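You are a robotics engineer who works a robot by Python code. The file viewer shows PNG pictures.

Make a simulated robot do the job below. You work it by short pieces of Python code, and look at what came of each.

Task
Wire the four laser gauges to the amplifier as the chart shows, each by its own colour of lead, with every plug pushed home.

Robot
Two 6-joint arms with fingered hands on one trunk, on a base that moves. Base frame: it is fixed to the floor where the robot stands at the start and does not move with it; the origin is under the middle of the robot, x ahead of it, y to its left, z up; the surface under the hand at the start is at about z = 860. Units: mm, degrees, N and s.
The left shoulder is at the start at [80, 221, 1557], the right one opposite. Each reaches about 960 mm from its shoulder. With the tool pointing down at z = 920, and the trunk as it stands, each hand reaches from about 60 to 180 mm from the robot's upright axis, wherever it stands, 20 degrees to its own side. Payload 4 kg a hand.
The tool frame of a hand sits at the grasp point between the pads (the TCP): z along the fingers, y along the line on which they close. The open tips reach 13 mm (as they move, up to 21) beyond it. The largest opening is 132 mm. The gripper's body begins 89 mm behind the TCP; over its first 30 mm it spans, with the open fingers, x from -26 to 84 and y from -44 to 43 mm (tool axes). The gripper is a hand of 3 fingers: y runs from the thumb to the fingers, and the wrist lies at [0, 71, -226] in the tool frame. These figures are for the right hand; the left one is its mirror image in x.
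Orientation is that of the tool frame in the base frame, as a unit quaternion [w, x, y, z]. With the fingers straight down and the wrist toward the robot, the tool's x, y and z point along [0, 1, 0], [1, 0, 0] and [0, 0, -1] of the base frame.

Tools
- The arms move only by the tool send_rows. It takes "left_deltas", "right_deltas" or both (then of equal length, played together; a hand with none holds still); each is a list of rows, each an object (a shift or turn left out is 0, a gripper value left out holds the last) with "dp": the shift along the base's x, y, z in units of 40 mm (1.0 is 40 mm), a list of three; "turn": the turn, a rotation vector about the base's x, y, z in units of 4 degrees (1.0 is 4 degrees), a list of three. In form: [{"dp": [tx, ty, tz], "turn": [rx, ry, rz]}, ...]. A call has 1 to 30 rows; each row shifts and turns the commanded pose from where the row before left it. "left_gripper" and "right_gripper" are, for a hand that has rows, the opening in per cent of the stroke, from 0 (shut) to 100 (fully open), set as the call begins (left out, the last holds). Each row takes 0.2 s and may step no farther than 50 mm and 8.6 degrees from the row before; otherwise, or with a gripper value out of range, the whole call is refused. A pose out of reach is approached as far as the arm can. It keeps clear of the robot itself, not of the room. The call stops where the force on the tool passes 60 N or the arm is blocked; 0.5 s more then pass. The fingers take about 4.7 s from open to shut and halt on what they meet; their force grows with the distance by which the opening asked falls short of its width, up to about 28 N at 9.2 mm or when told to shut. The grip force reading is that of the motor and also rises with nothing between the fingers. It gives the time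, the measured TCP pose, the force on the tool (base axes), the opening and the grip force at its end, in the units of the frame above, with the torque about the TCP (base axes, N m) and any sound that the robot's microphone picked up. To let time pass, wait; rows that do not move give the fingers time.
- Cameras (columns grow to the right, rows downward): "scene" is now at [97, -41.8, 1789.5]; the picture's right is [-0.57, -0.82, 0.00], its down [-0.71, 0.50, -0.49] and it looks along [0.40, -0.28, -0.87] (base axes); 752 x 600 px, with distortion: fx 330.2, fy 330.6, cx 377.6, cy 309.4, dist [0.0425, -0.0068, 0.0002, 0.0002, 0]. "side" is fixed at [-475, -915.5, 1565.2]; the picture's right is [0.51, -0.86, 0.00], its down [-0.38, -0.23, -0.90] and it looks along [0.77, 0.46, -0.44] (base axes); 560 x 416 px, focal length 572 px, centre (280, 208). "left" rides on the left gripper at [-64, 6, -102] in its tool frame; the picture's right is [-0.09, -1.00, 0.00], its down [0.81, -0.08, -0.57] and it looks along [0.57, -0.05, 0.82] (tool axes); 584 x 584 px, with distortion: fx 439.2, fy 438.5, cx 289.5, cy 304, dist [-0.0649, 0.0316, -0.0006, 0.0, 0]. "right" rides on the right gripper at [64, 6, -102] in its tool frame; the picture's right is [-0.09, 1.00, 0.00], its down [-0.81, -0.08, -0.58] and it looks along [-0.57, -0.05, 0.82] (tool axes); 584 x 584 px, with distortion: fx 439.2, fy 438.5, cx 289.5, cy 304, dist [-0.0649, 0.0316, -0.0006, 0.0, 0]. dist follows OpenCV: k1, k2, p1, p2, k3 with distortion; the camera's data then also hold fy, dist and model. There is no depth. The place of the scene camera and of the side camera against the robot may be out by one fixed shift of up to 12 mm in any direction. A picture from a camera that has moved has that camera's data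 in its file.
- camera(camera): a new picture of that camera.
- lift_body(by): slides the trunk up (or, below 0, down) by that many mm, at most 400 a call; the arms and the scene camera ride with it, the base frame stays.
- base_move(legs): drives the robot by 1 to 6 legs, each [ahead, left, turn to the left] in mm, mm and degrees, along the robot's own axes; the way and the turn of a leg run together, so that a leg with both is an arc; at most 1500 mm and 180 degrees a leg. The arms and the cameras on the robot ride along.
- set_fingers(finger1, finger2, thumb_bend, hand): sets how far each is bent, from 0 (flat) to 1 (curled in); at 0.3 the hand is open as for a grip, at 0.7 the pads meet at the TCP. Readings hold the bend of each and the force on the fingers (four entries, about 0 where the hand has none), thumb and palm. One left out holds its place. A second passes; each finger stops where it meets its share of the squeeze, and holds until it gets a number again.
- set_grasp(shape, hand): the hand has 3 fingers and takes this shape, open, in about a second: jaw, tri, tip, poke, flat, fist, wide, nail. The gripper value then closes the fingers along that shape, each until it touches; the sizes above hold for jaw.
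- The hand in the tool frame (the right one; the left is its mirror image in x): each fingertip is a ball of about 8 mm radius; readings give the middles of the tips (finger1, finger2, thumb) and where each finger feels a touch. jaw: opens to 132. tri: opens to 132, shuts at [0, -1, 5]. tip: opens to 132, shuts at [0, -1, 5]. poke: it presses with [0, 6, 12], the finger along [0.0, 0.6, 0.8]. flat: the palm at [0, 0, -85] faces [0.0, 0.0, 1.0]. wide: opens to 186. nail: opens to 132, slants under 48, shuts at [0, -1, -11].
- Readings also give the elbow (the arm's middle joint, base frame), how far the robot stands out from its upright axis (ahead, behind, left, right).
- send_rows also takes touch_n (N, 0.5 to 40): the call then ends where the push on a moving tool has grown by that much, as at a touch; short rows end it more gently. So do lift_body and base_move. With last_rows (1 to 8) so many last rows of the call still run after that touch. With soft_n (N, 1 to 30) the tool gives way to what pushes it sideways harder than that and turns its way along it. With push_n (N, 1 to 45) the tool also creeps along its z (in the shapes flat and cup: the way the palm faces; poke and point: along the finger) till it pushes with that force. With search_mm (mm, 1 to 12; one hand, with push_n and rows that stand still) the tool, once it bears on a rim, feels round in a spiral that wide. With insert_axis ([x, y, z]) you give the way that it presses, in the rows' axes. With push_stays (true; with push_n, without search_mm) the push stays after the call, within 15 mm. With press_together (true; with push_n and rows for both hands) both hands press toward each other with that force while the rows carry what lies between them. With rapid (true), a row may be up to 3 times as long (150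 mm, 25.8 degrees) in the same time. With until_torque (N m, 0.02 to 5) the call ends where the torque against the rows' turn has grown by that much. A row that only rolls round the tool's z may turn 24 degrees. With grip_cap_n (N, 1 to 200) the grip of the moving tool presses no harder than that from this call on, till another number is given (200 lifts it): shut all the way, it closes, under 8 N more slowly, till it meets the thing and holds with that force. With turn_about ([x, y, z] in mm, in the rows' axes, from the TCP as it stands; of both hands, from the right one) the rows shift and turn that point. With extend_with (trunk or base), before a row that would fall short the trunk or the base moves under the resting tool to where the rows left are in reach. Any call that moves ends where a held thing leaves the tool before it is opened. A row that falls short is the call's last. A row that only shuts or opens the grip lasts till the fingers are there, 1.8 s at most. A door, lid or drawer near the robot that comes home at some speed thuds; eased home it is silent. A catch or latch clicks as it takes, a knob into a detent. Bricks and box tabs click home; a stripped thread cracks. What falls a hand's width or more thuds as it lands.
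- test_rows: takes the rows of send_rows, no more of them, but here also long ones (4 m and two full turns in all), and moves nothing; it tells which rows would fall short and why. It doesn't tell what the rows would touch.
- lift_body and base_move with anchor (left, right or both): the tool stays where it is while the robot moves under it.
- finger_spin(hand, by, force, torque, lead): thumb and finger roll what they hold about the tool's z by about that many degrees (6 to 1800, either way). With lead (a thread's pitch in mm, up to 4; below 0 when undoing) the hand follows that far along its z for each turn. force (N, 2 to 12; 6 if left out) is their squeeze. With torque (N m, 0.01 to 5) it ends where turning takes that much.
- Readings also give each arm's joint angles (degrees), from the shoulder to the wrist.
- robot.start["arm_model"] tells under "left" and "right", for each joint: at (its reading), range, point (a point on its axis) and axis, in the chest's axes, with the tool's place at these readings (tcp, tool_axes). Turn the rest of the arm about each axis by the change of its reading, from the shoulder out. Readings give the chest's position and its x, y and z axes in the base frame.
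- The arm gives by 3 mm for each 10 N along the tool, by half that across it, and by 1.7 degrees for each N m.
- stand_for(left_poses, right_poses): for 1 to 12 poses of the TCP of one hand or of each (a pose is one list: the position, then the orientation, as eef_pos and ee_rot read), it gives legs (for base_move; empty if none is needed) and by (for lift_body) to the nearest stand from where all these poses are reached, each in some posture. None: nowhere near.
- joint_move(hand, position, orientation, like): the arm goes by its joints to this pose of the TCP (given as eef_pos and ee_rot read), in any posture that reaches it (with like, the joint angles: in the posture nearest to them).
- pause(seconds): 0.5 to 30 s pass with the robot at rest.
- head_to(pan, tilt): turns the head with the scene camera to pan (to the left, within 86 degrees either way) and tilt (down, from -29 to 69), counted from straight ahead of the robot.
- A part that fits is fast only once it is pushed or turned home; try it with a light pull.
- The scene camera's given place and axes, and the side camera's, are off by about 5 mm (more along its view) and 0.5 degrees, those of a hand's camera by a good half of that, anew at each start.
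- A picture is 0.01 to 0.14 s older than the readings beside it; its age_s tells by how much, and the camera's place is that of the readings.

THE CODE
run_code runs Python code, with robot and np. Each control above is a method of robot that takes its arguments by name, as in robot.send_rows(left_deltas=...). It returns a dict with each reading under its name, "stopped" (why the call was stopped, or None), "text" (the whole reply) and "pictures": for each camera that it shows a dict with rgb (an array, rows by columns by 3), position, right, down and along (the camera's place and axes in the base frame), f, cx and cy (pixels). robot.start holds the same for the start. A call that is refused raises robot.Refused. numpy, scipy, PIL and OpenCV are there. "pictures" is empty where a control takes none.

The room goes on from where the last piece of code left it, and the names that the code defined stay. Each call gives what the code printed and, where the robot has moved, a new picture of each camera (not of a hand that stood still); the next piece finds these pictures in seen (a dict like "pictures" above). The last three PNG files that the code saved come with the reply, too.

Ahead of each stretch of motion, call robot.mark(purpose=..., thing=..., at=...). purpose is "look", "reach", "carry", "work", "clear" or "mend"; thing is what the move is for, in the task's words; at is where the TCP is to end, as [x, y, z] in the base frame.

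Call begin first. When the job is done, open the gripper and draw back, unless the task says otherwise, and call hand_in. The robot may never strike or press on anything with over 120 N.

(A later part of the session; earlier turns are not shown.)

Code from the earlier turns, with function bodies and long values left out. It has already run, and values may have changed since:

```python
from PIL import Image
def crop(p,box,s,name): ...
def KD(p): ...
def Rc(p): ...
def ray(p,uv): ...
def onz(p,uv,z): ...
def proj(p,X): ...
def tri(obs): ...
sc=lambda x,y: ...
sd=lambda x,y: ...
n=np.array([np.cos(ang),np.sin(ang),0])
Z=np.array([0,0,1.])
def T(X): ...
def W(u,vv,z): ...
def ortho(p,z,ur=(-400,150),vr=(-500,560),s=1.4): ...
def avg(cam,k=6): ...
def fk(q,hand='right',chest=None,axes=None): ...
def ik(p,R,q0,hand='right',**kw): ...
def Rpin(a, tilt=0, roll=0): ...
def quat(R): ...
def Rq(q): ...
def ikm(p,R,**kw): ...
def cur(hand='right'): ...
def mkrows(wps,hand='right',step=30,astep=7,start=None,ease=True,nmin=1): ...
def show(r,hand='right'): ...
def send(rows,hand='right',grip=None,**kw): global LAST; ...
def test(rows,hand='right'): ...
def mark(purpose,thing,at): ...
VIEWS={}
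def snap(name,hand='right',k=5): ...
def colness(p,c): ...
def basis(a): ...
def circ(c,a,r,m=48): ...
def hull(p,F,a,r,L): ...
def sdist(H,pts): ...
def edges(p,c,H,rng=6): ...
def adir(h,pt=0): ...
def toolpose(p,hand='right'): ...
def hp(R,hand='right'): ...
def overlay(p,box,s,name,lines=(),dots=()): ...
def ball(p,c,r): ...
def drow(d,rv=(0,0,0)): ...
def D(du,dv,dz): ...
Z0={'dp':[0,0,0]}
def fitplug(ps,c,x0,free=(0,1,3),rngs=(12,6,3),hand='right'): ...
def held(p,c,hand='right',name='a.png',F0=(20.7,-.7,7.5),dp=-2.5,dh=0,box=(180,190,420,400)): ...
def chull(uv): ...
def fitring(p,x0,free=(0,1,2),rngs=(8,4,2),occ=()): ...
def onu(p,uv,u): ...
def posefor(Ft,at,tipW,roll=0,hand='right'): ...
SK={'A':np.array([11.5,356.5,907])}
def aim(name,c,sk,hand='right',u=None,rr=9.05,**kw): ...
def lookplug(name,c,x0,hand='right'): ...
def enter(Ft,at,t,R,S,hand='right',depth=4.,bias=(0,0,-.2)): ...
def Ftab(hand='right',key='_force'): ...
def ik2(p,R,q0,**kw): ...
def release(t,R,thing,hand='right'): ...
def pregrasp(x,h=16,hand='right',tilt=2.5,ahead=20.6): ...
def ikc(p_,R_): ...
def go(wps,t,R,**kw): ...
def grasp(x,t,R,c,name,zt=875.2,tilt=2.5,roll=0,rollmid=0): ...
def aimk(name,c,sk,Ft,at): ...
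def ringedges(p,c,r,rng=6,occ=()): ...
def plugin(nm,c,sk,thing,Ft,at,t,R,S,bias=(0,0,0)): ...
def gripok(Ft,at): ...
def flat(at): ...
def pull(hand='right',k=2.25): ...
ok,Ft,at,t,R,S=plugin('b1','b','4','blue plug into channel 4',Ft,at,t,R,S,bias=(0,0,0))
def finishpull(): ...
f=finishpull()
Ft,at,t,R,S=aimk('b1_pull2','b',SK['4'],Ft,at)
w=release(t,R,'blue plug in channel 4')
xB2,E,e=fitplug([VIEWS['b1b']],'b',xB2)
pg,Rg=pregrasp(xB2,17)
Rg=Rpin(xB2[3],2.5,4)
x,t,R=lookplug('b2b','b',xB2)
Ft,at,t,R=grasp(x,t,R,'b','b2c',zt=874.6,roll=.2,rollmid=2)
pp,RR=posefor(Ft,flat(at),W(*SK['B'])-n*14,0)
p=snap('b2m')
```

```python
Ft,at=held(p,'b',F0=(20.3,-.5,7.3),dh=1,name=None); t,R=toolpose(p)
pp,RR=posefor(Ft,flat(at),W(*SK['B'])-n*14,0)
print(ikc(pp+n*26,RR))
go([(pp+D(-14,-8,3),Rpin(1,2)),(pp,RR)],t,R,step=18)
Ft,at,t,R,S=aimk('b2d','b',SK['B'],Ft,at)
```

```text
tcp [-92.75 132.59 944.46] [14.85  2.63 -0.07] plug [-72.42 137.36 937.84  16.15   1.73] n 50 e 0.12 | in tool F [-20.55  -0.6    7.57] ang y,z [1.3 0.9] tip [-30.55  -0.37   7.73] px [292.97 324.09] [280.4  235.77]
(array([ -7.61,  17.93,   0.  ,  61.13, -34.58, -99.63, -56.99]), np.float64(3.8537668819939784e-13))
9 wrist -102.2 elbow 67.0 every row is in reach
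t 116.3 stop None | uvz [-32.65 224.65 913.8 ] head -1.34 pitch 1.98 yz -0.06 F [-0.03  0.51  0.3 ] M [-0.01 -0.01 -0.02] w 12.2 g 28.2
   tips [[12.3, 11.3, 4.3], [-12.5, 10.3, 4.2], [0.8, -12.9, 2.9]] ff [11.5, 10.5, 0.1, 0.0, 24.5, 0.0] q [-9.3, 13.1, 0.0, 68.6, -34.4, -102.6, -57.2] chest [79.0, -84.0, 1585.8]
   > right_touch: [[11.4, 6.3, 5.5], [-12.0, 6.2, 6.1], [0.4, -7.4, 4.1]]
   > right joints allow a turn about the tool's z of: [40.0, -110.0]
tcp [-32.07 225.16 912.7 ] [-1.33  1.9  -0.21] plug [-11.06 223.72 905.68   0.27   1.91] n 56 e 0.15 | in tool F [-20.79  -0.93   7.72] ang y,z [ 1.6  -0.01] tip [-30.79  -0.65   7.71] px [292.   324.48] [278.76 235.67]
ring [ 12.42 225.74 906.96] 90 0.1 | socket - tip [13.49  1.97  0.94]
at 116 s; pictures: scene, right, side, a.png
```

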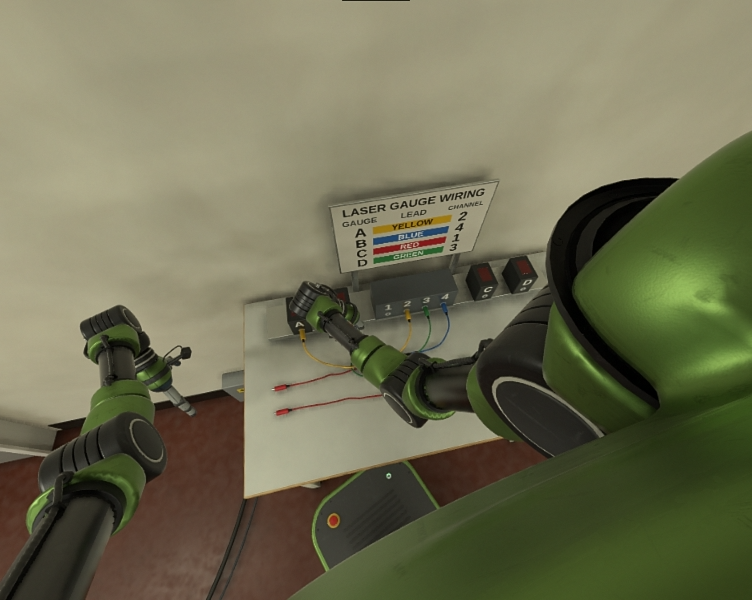

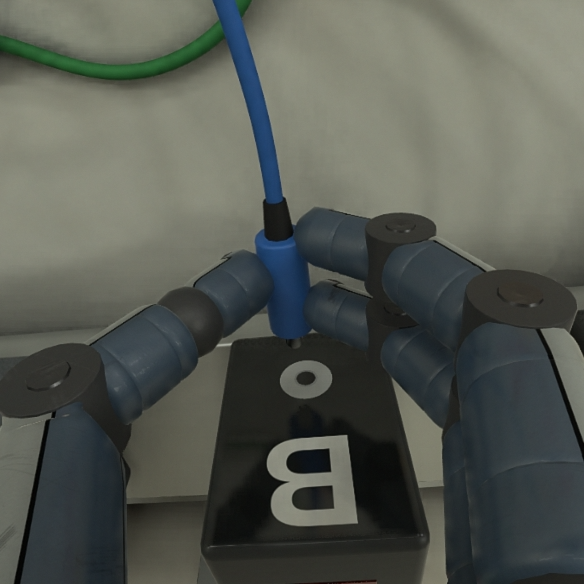

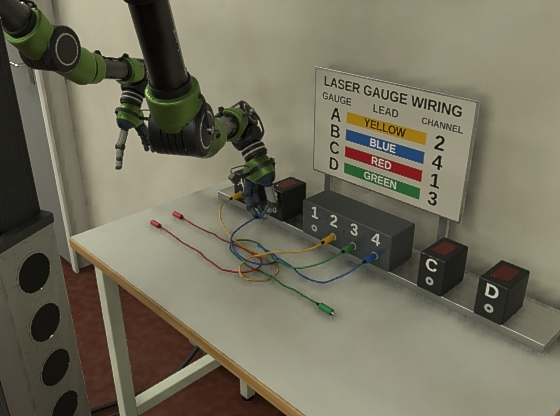

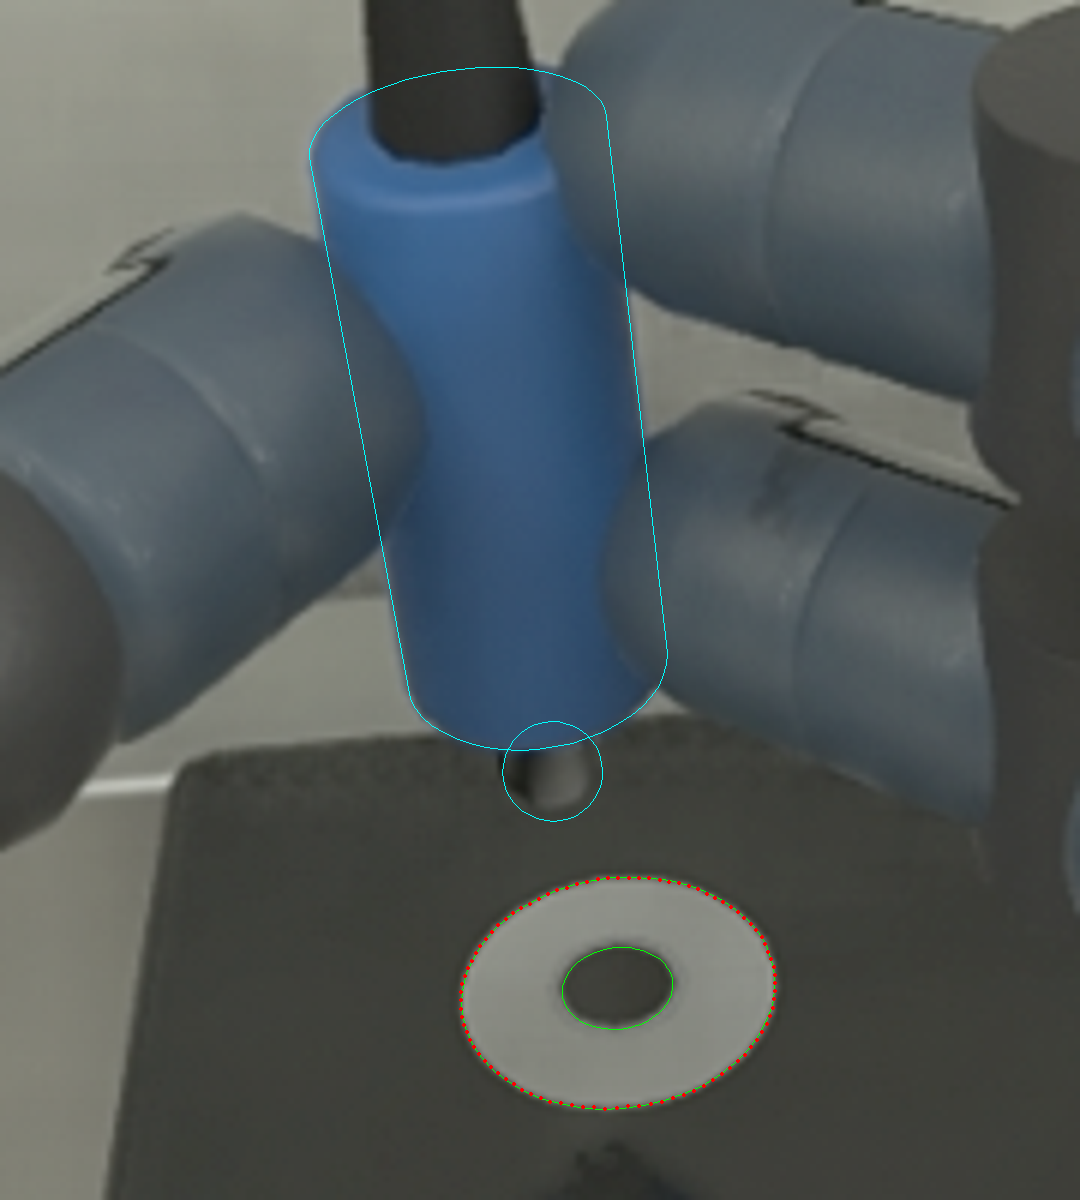

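```python
ok,Ft,at,t,R,S=plugin('b2','b','B','blue plug into gauge B',Ft,flat(at),t,R,S,bias=(0,.1,-.3)); print(ok)
if ok:
    print(finishpull()); Ft,at,t,R,S=aimk('b2_pull2','b',SK['B'],Ft,at)
Image.fromarray(ortho(avg('side'),870)).save('b.png')
```

```text
t 118.7 stop None | uvz [-15.88 229.28 917.5 ] head -1.81 pitch 1.88 yz -0.18 F [-2.6   0.44  0.2 ] M [-0.01  0.01 -0.01] w 12.3 g 28.1
   tips [[11.9, 10.3, 3.2], [-12.7, 10.3, 2.4], [0.8, -12.9, 2.9]] ff [11.3, 9.6, 0.0, 0.0, 22.6, 0.0] q [-8.3, 16.0, 0.0, 65.1, -34.5, -101.9, -57.2] chest [78.5, -83.8, 1585.8]
   > right_touch: [[11.1, 5.1, 4.8], [-11.8, 4.9, 5.7], [0.6, -6.7, 4.7]]
   > right joints allow a turn about the tool's z of: [50.0, -110.0]
tcp [-15.94 228.75 915.75] [-1.62  1.78 -0.14] plug [  4.45 226.93 906.5    0.51  -2.61] n 50 e 0.13 | in tool F [-20.14  -1.22   9.88] ang y,z [2.14 4.38] tip [-30.1   -0.84  10.64] px [290.87 318.79] [276.4  234.42]
ring [ 10.73 227.3  907.67] 46 0.07 | socket - tip [-3.71  0.28  1.63]
NOT IN?
False
at 119 s; pictures: scene, right, side, a.png, b.png
```

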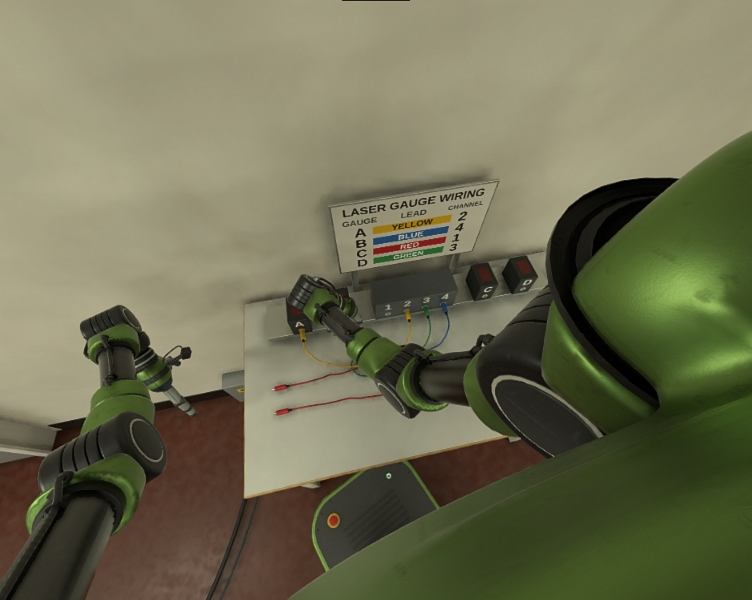

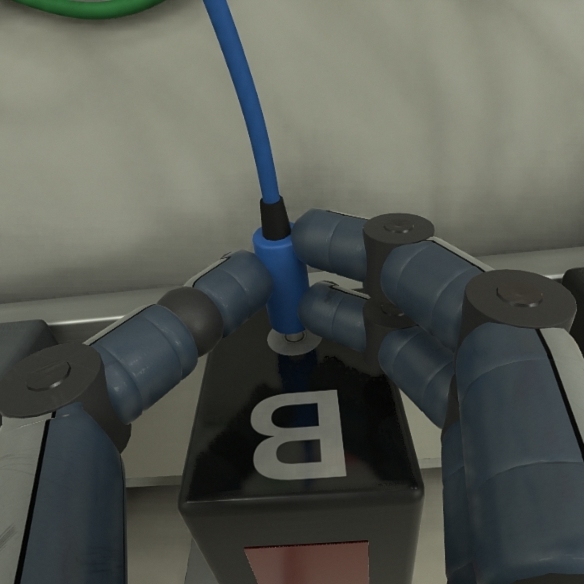

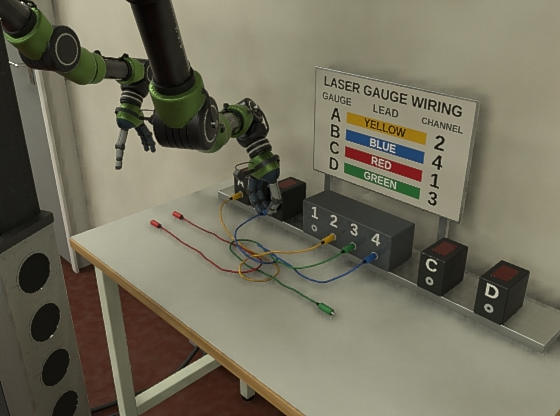

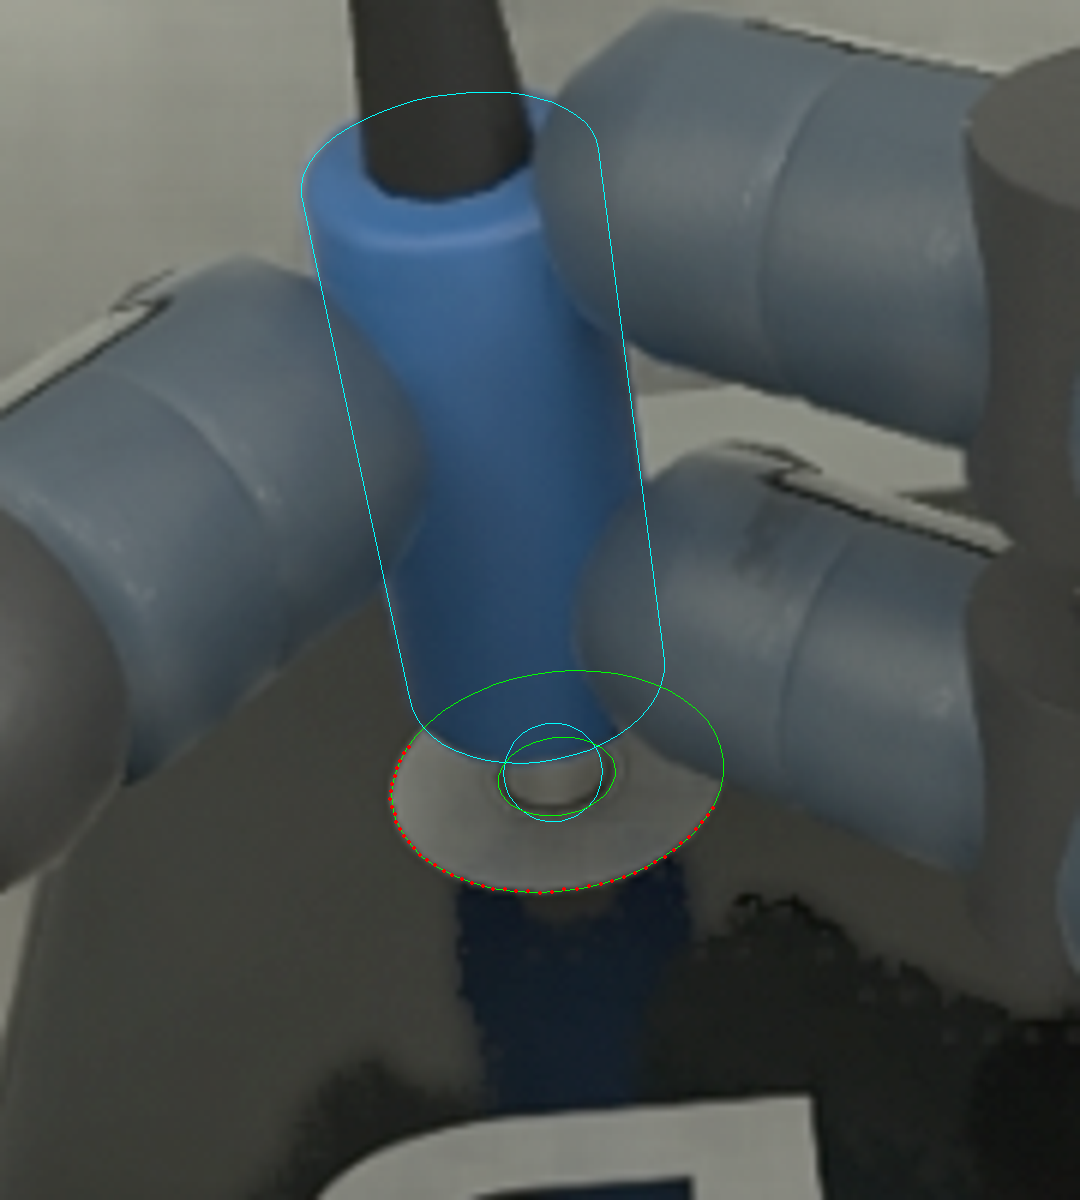

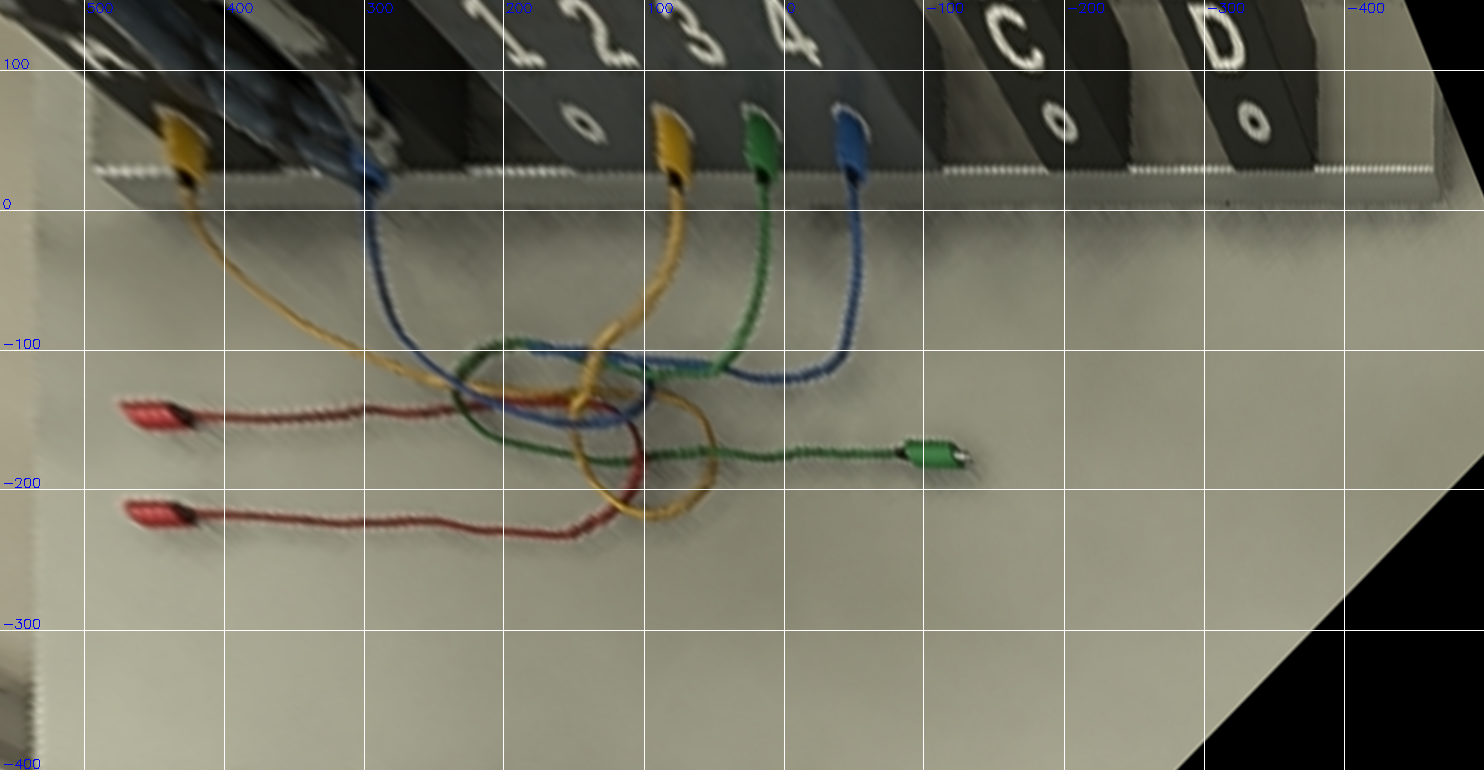

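```python
send([drow(D(.2,-.1,-.55))]*3+[drow(D(.7,0,0))]*2)
Ft,at,t,R,S=aimk('b2_in2','b',SK['B'],Ft,at); print(T(t)-T(S))
```

```text
t 119.9 stop None | uvz [-14.77 228.23 916.4 ] head -1.81 pitch 1.99 yz -0.17 F [-4.72  0.59  2.6 ] M [-0.01 -0.02  0.01] w 12.3 g 27.7
   tips [[11.9, 10.3, 3.2], [-11.5, 9.6, 2.5], [0.8, -12.9, 2.9]] ff [10.4, 12.5, 0.0, 0.0, 23.6, 0.0] q [-8.2, 16.3, 0.0, 64.4, -34.5, -101.4, -57.1] chest [77.3, -83.1, 1585.8]
   > right_touch: [[11.0, 4.6, 4.9], [-10.5, 4.6, 6.7], [0.5, -8.4, 5.6]]
   > right joints allow a turn about the tool's z of: [240.0, -110.0]
tcp [-14.05 229.28 914.26] [-1.65  1.95 -0.17] plug [  6.47 227.29 905.82   0.34  -0.01] n 50 e 0.12 | in tool F [-20.27  -1.37   9.14] ang y,z [1.99 1.96] tip [-30.26  -1.02   9.48] px [290.44 320.56] [276.22 233.69]
ring [ 11.66 227.64 907.38] 48 0.08 | socket - tip [-4.81  0.29  1.56]
[-25.71   1.64   6.88]
at 120 s; pictures: scene, side, a.png
```

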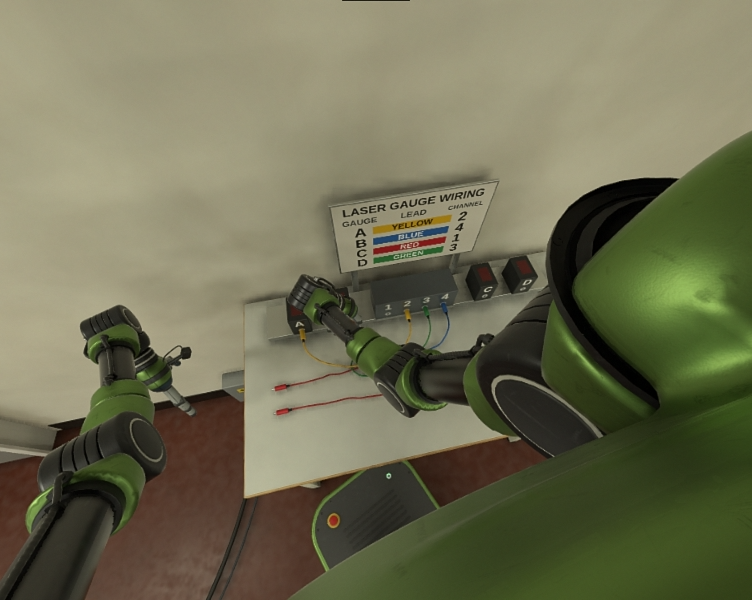

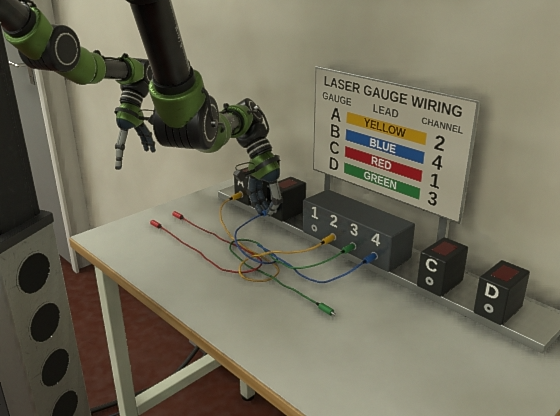

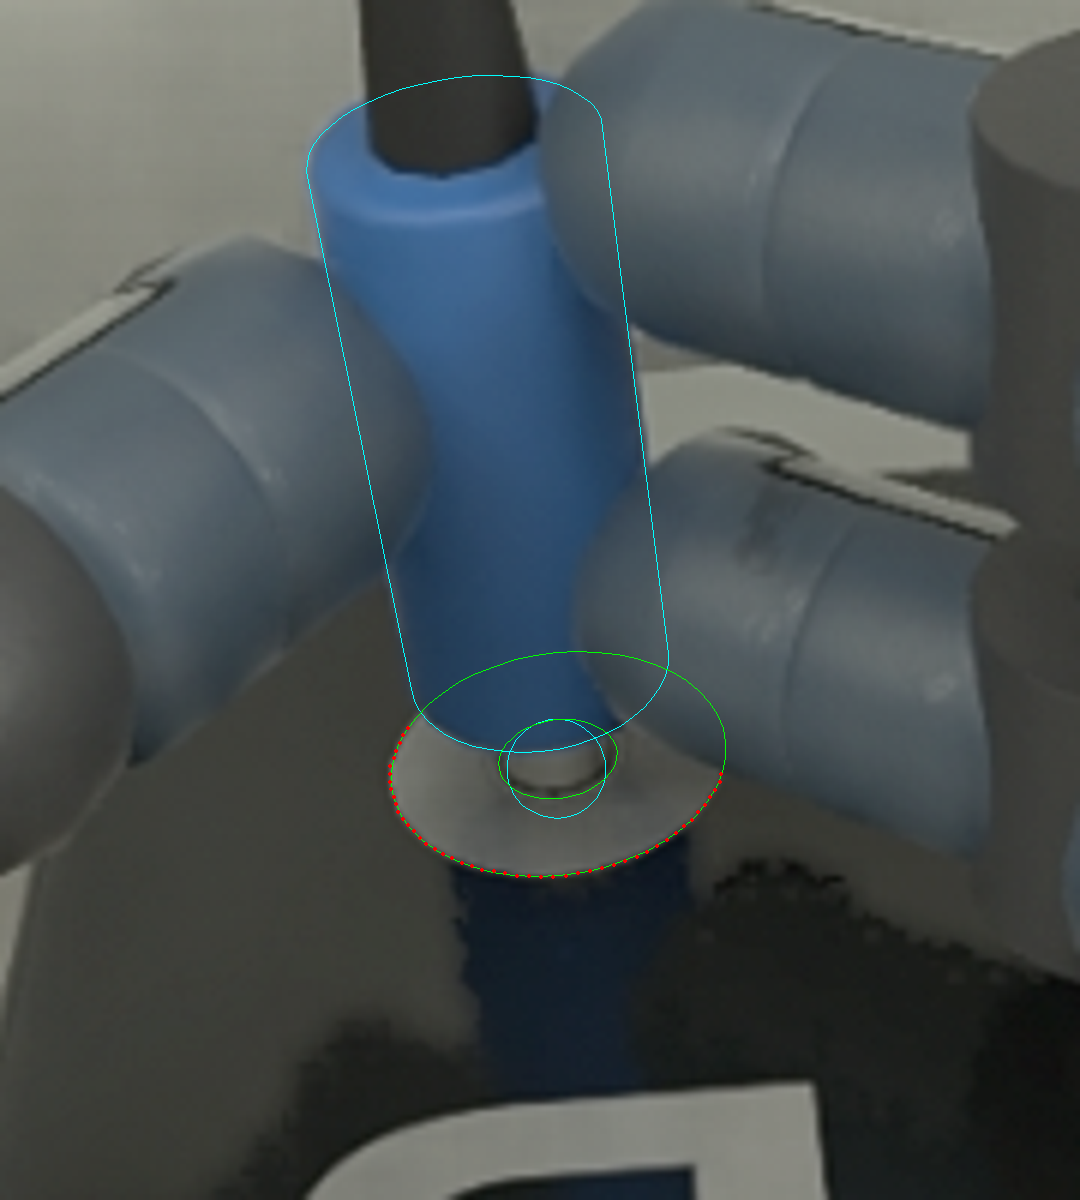

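```python
r=send([drow(D(.9,0,0))]*10,touch_n=15)
Ft,at,t,R,S=aimk('b2_home','b',SK['B'],Ft,at); print(T(t)-T(S))
```

```text
t 122.3 stop None | uvz [ -7.17 228.11 915.6 ] head -1.58 pitch 1.54 yz -0.24 F [-8.84  0.52  4.6 ] M [-0.01  0.01  0.06] w 12.3 g 27.6
   tips [[11.9, 10.3, 3.2], [-11.5, 9.6, 2.5], [0.8, -12.9, 2.9]] ff [10.5, 13.6, 0.0, 0.1, 23.5, 0.0] q [-7.8, 17.7, 0.0, 62.2, -34.5, -100.8, -57.2] chest [76.5, -83.2, 1583.5]
   > right_touch: [[10.7, 4.4, 5.3], [-12.0, 4.7, 6.0], [0.6, -7.7, 4.2]]
   > right joints allow a turn about the tool's z of: [240.0, -110.0]
   > heard: snap
tcp [ -8.48 228.49 914.78] [-1.67  1.64 -0.14] plug [ 11.41 226.49 906.84   0.1    0.15] n 51 e 0.15 | in tool F [-19.7   -1.4    8.51] ang y,z [1.78 1.48] tip [-29.7   -1.09   8.77] px [290.19 320.36] [276.28 232.37]
ring [ 10.26 226.78 908.54] 29 0.07 | socket - tip [-11.15   0.26   1.67]
[-18.74   1.72   6.24]
at 122 s; pictures: scene, right, side, a.png
```

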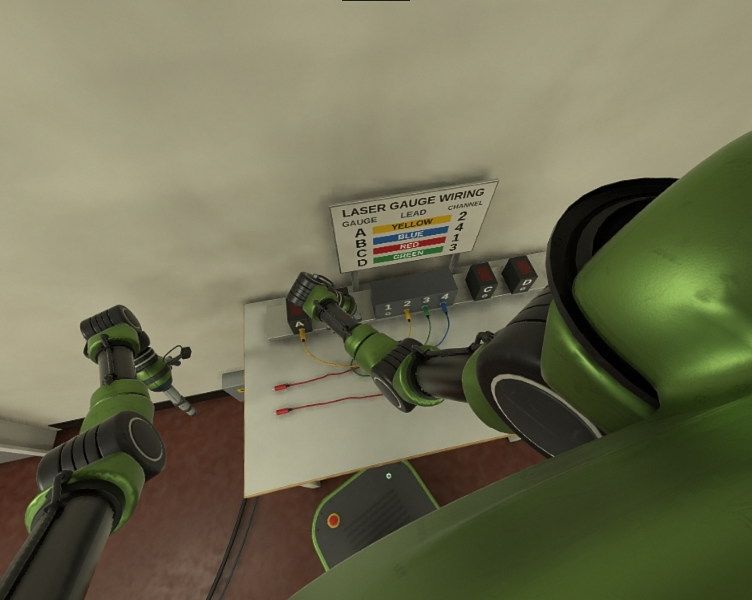

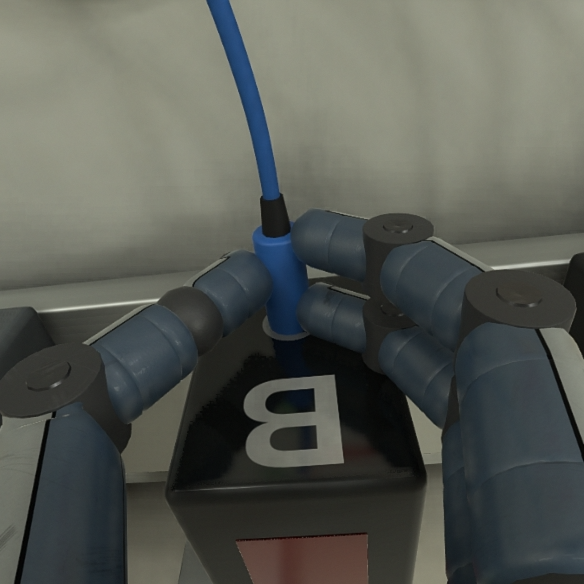

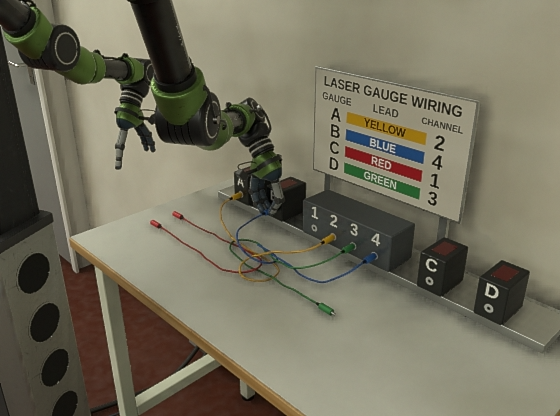

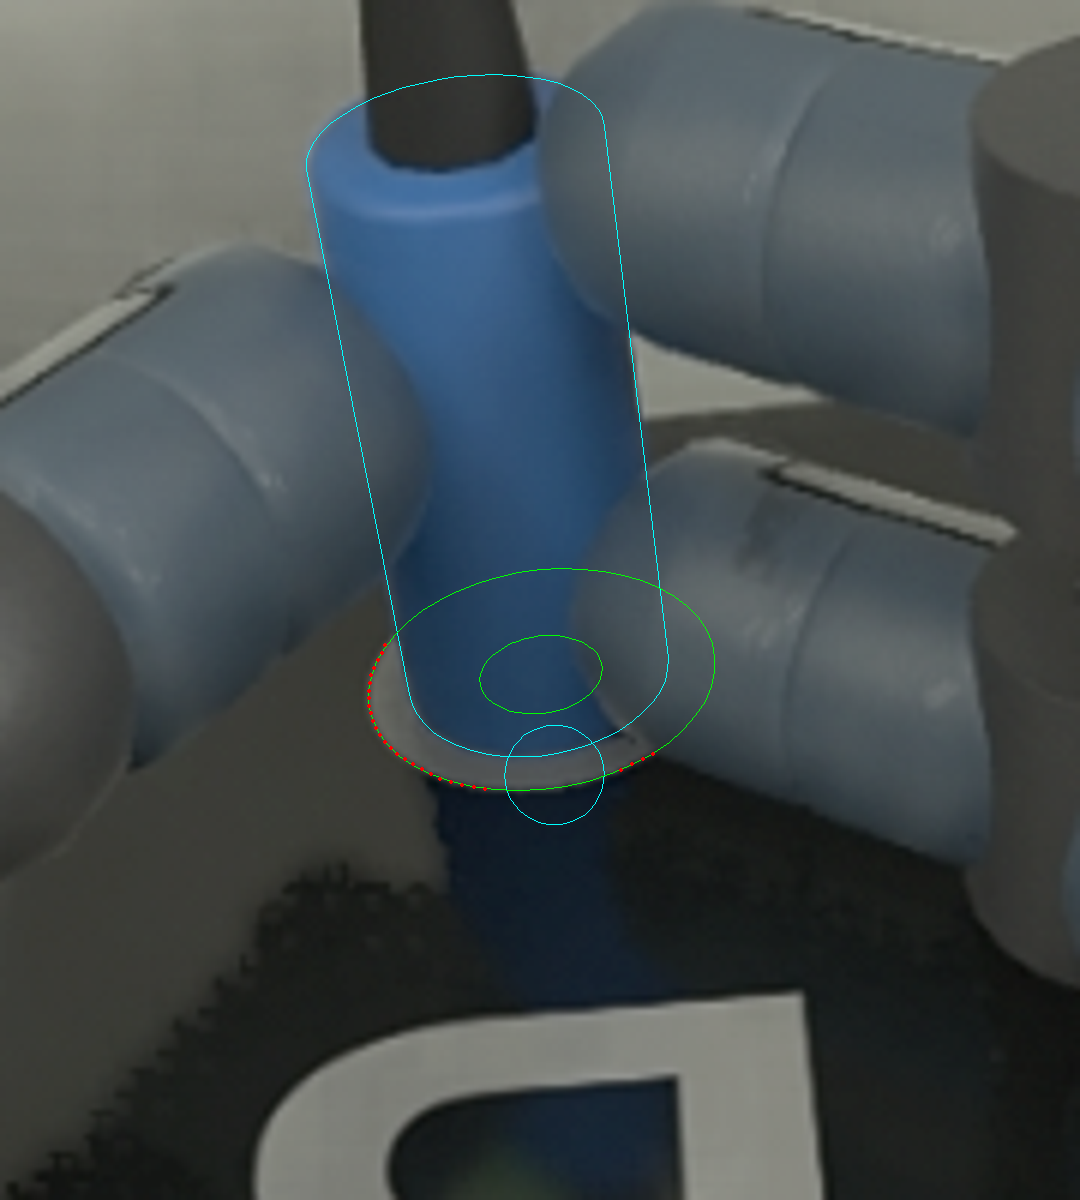

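```python
mark('work','light pull: blue plug in gauge B',t-n)
send([drow(D(-1.4,0,.15))]*4+[Z0]*2)
f=finishpull(); print(f)
Ft,at,t,R,S=aimk('b2_pull2','b',SK['B'],Ft,at)
assert f>1.5 and (T(S)-T(t+R@Ft))[0]<.5
xR1,E,e=fitplug([VIEWS['y2a']],'r',[-141,455,866.6,88,0,6.87,31.2]); print(xR1,len(E[0]),e)
xR2,E,e=fitplug([VIEWS['y2a']],'r',[-210,455,866.6,88,0,6.87,31.2]); print(xR2,len(E[0]),e)
w=release(t,R,'blue plug in gauge B')
def pregrasp(x,h=16,hand='right',tilt=2.5,ahead=21.):
    R=Rpin(x[3],tilt); return W(*x[:3])-R@np.array([-ahead,-.7,7.7])+Z*h,R
pg,Rg=pregrasp(xR1,17)
mark('reach','red lead, first plug',pg-Z*17)
go(w+[(W(-100,340,945),Rpin(50,2.5)),(pg+Z*12,Rg),(pg,Rg)],t,R,step=22)
x,t,R=lookplug('r1b','r',xR1)
Image.fromarray(ortho(avg('scene',10),872,(-300,50),(-200,400),2.4)).save('b.png')
crop(avg('side',10),(200,190,400,330),6,'c.png')
```

```text
t 123.5 stop None | uvz [ -7.68 228.07 915.7 ] head -1.69 pitch 1.86 yz -0.07 F [ 1.05 -0.44  2.2 ] M [-0.02 -0.1   0.01] w 12.2 g 27.6
   tips [[11.9, 10.3, 3.2], [-11.5, 9.6, 2.5], [0.8, -12.9, 2.9]] ff [10.4, 11.9, 0.1, 0.0, 23.2, 0.1] q [-8.0, 17.0, 0.0, 63.4, -34.6, -101.0, -57.0] chest [78.1, -84.6, 1585.0]
   > left_mean force: [0.06, -0.14, 0.53]
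   > right_mean force: [0.57, -0.5, 2.47]
   > right_touch: [[11.4, 4.6, 5.4], [-11.5, 4.5, 6.3], [-0.3, -8.3, 5.3]]
   > right joints allow a turn about the tool's z of: [240.0, -110.0]
t 124.4 stop None | uvz [ -7.42 228.25 916.2 ] head -1.69 pitch 2.11 yz -0.15 F [ 3.15 -0.91  1.4 ] M [ 0.01 -0.12 -0.01] w 12.2 g 27.6
   tips [[11.9, 10.3, 3.2], [-11.5, 9.6, 2.5], [0.8, -12.9, 2.9]] ff [10.2, 11.8, 0.0, 0.1, 23.1, 0.1] q [-8.0, 17.0, 0.0, 63.5, -34.6, -101.0, -56.9] chest [78.4, -84.7, 1585.0]
   > left_mean force: [0.27, 0.0, 0.3]
   > right_mean force: [3.19, -1.01, 2.45]
   > right_touch: [[10.7, 4.8, 4.9], [-11.6, 4.6, 6.5], [0.6, -6.9, 5.2]]
   > right joints allow a turn about the tool's z of: [240.0, -110.0]
3.244574138694068
tcp [ -9.01 227.5  913.89] [-1.74  2.15 -0.14] plug [ 12.09 225.4  905.72   0.03   2.03] n 49 e 0.16 | in tool F [-20.83  -1.44   8.96] ang y,z [1.76 0.11] tip [-30.83  -1.13   8.98] px [290.38 322.32] [276.69 234.12]
ring [ 10.25 225.72 907.84] 28 0.06 | socket - tip [-11.84   0.32   1.77]
[-140.03  456.    866.6    90.74    0.      6.87   31.2 ] 69 0.14188045391444454
[-210.08  455.28  866.6    90.78    0.      6.87   31.2 ] 70 0.08746187416425097
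t 126.0 stop None | uvz [ -9.21 228.39 914.6 ] head -1.58 pitch 1.86 yz -0.07 F [-0.14 -0.25 -0.5 ] M [-0.01 -0.02  0.  ] w 25.7 g 0.0
   tips [[11.6, 21.0, 4.6], [-12.4, 20.4, 4.3], [-0.1, -22.4, 4.0]] ff [0.0, 0.0, 0.0, 0.0, 0.1, 0.1] q [-8.0, 17.0, 0.0, 63.3, -34.5, -101.0, -57.0] chest [77.8, -84.5, 1585.0]
   > right joints allow a turn about the tool's z of: [240.0, -110.0]
18 wrist -105.8 elbow 63.5 every row is in reach
t 130.8 stop None | uvz [-139.78  435.52  891.  ] head 90.71 pitch 2.16 yz 0.35 F [ 0.25 -0.14  0.7 ] M [ 0.    0.   -0.03] w 25.4 g 0.1
   tips [[11.6, 21.0, 4.6], [-12.4, 20.4, 4.3], [-0.5, -21.8, 5.1]] ff [0.1, 0.0, 0.1, 0.0, 0.0, 0.0] q [-37.0, 9.6, 0.0, 69.2, -38.0, -60.2, -106.0] chest [77.6, -83.3, 1585.4]
   > right joints allow a turn about the tool's z of: [300.0, -40.0]
tcp [-139.76  434.36  889.66] [90.68  2.16  0.22] plug [-138.43  455.56  866.6    90.75] 120 0.07 free z [-138.44  455.4   866.84   90.74] 0.06
at 131 s; pictures: scene, right, side, a.png, b.png, c.png
```

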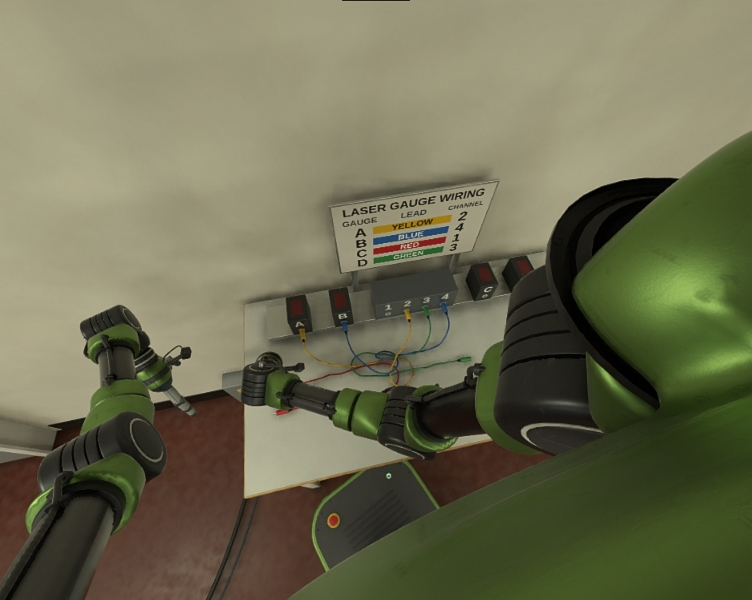

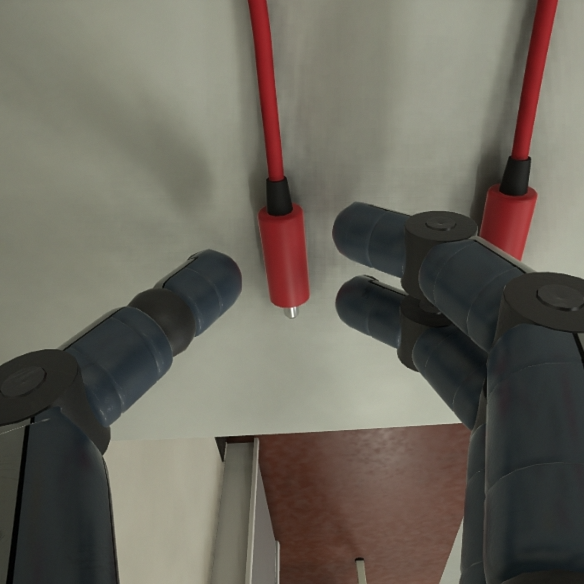

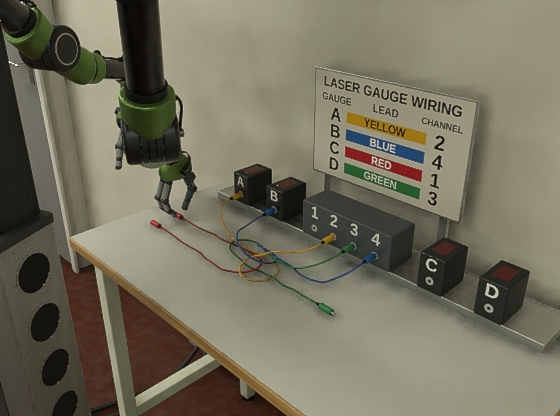

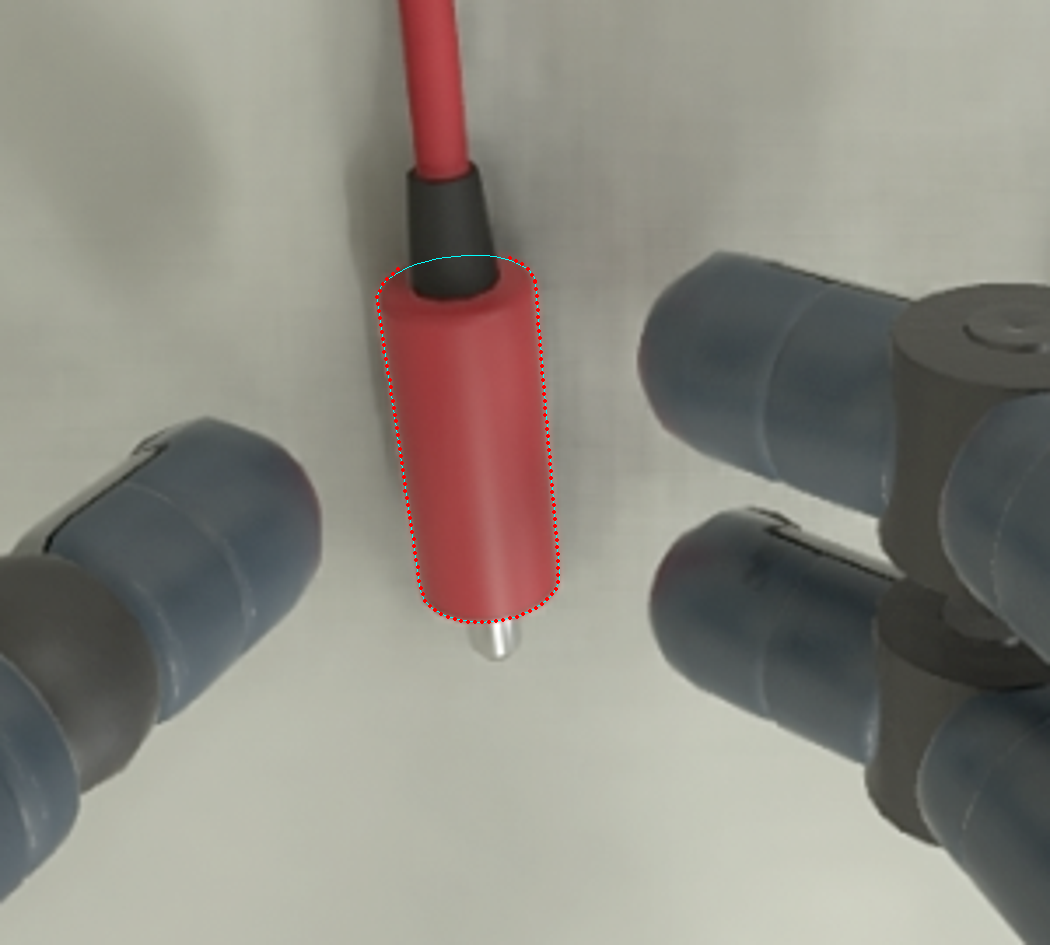

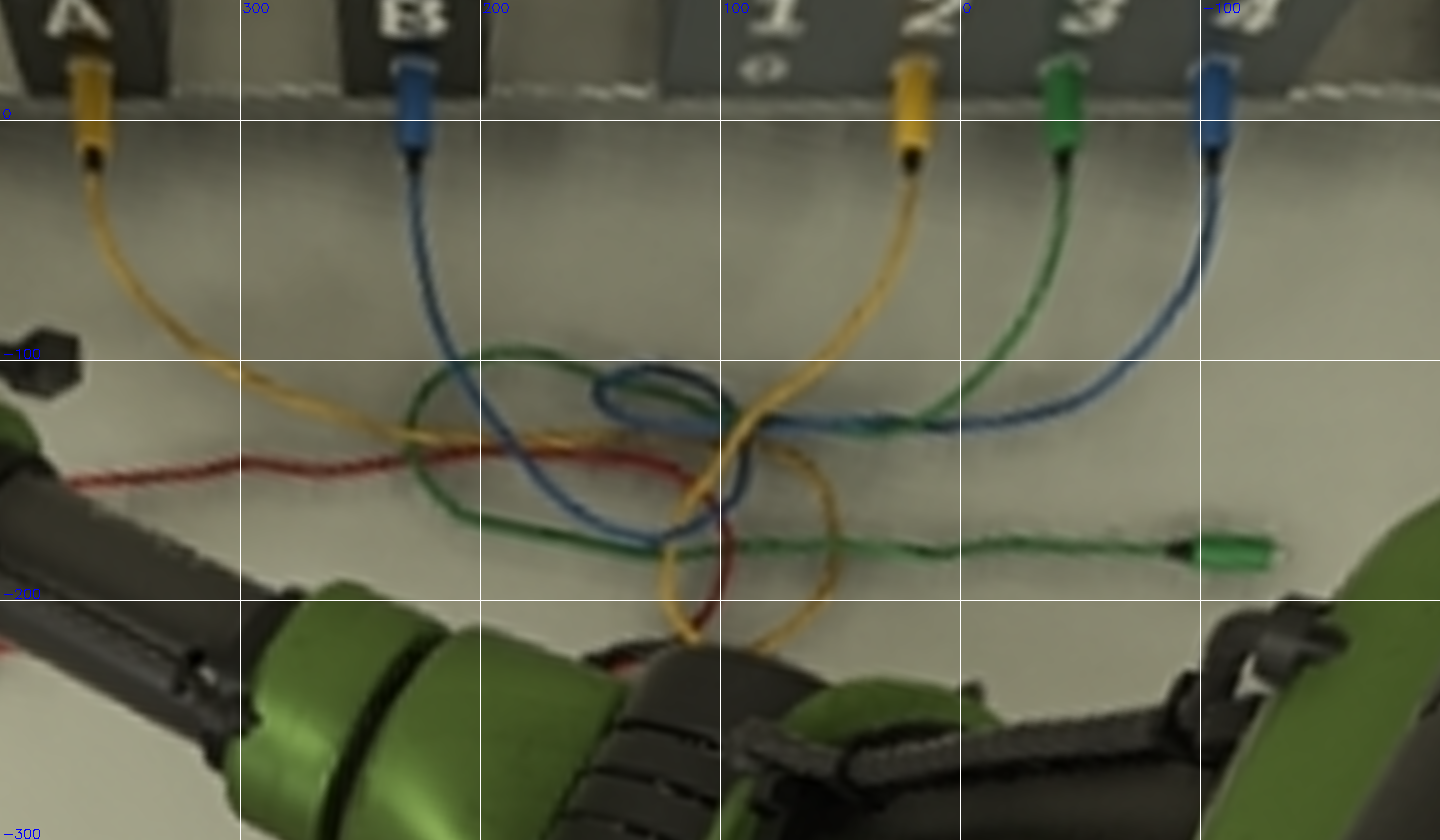

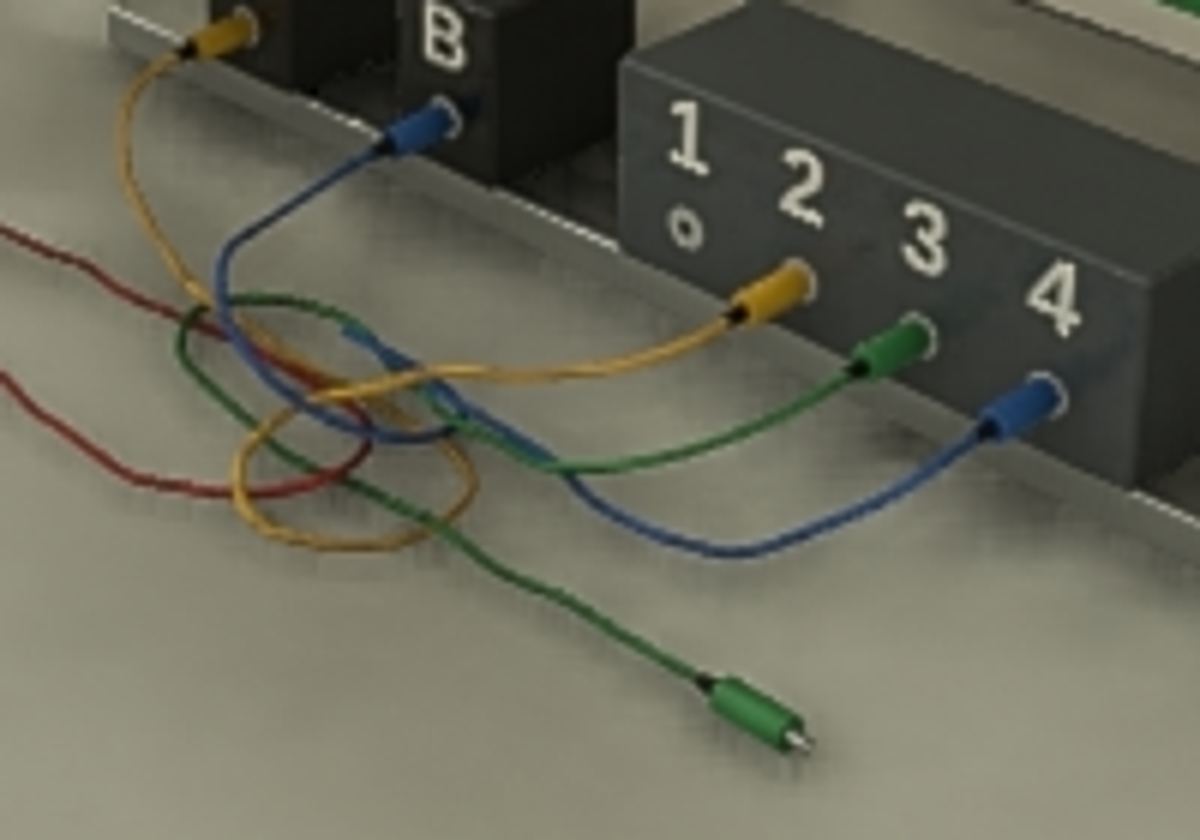

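```python
Ft,at,t,R=grasp(x,t,R,'r','r1c',zt=874.5,roll=-.2,rollmid=0)
assert gripok(Ft,at)
SK['1']=np.array([10.8,86.3,907.])
pp,RR=posefor(Ft,flat(at),W(*SK['1'])-n*14,0)
mark('carry','red plug to channel 1',pp+n*24)
go([(t+Z*22,Rpin(88,2.5)),(W(-122,370,940),Rpin(30,2.5)),(W(-100,230,952),Rpin(-10,2.5)),(W(-72,125,930),Rpin(-8,2.5)),(pp+D(-14,4,1),RR),(pp,RR)],t,R,step=22)
Ft,at,t,R,S=aimk('r1d','r',SK['1'],Ft,at); print(T(t)-T(S))
```

```text
5 wrist -59.2 elbow 64.0 every row is in reach
t 132.2 stop None | uvz [-139.43  436.14  877.6 ] head 91.30 pitch 2.49 yz -0.35 F [ 0.48  0.54 -0.1 ] M [ 0.02 -0.   -0.03] w 22.5 g 0.0
   tips [[11.8, 19.3, 4.8], [-12.1, 19.0, 6.0], [-0.1, -20.2, 4.2]] ff [0.0, 0.1, 0.0, 0.0, 0.0, 0.1] q [-36.9, 10.2, 0.0, 65.8, -39.5, -57.3, -103.9] chest [77.7, -83.1, 1585.4]
   > right joints allow a turn about the tool's z of: [300.0, -40.0]
t 133.0 stop None | uvz [-138.31  434.68  874.4 ] head 91.30 pitch 2.47 yz -0.19 F [-0.76 -0.62  3.1 ] M [-0.04  0.03 -0.02] w 23.0 g 0.1
   tips [[11.8, 19.3, 4.8], [-12.1, 19.0, 6.0], [-0.1, -20.2, 4.2]] ff [3.1, 0.1, 0.0, 0.0, 0.1, 0.1] q [-36.9, 10.4, 0.0, 65.2, -39.6, -57.1, -103.7] chest [77.2, -83.3, 1585.5]
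   > left_mean force: [0.18, 0.33, -0.45]
   > right_mean force: [-0.11, -0.09, 1.06]
   > right_touch: [[16.4, 16.8, 14.3], -, -]
   > right joints allow a turn about the tool's z of: [110.0, -40.0]
t 134.7 stop None | uvz [-139.6  436.4  874.5] head 91.30 pitch 2.47 yz -0.19 F [0.57 0.57 1.8 ] M [-0.03 -0.01 -0.03] w 11.9 g 28.0
   tips [[12.0, 12.7, 4.4], [-12.5, 10.6, 5.2], [0.0, -12.1, 2.1]] ff [13.7, 12.5, 0.0, 0.1, 22.6, 0.1] q [-37.0, 10.4, 0.0, 65.1, -39.7, -57.0, -103.6] chest [77.3, -83.2, 1585.4]
   > left_mean force: [0.07, 0.26, -0.01]
   > right_mean force: [-0.75, 0.2, 2.72]
   > right_touch: [[11.2, 7.4, 5.6], [-11.5, 5.4, 5.4], [0.2, -7.3, 5.0]]
   > right joints allow a turn about the tool's z of: [110.0, -40.0]
tcp [-139.57  434.12  873.13] [91.2   2.43 -0.3 ] plug [-138.91  454.83  866.95   89.43    0.65] n 65 e 0.11 | in tool F [-20.4   -1.05   7.06] ang y,z [-1.76  1.79] tip [-30.39  -1.36   7.37] px [291.49 324.83] [284.72 236.61]
26 wrist -116.4 elbow 65.7 right hand would fall short: row 17 (row 17: joint 5 at its end (1 is at the shoulder); short by 22.0 mm and 6.0 degrees; another posture of the arm reaches the last pose; with extend_with the robot looks for a place from which the rows are in reach)
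Traceback (most recent call last):
  File "code43", line 7, in <module>
    go([(t+Z*22,Rpin(88,2.5)),(W(-122,370,940),Rpin(30,2.5)),(W(-100,230,952),Rpin(-10,2.5)),(W(-72,125,930),Rpin(-8,2.5)),(pp+D(-14,4,1),RR),(pp,RR)],t,R,step=22)
    ~~^^^^^^^^^^^^^^^^^^^^^^^^^^^^^^^^^^^^^^^^^^^^^^^^^^^^^^^^^^^^^^^^^^^^^^^^^^^^^^^^^^^^^^^^^^^^^^^^^^^^^^^^^^^^^^^^^^^^^^^^^^^^^^^^^^^^^^^^^^^^^^^^^^^^^^^^^^^^^
  File "code28", line 11, in go
    assert r.startswith('every') and lo>-115.6
           ^^^^^^^^^^^^^^^^^^^^^^^^^^^^^^^^^^^
AssertionError
at 135 s; pictures: scene, right, side, a.png
```

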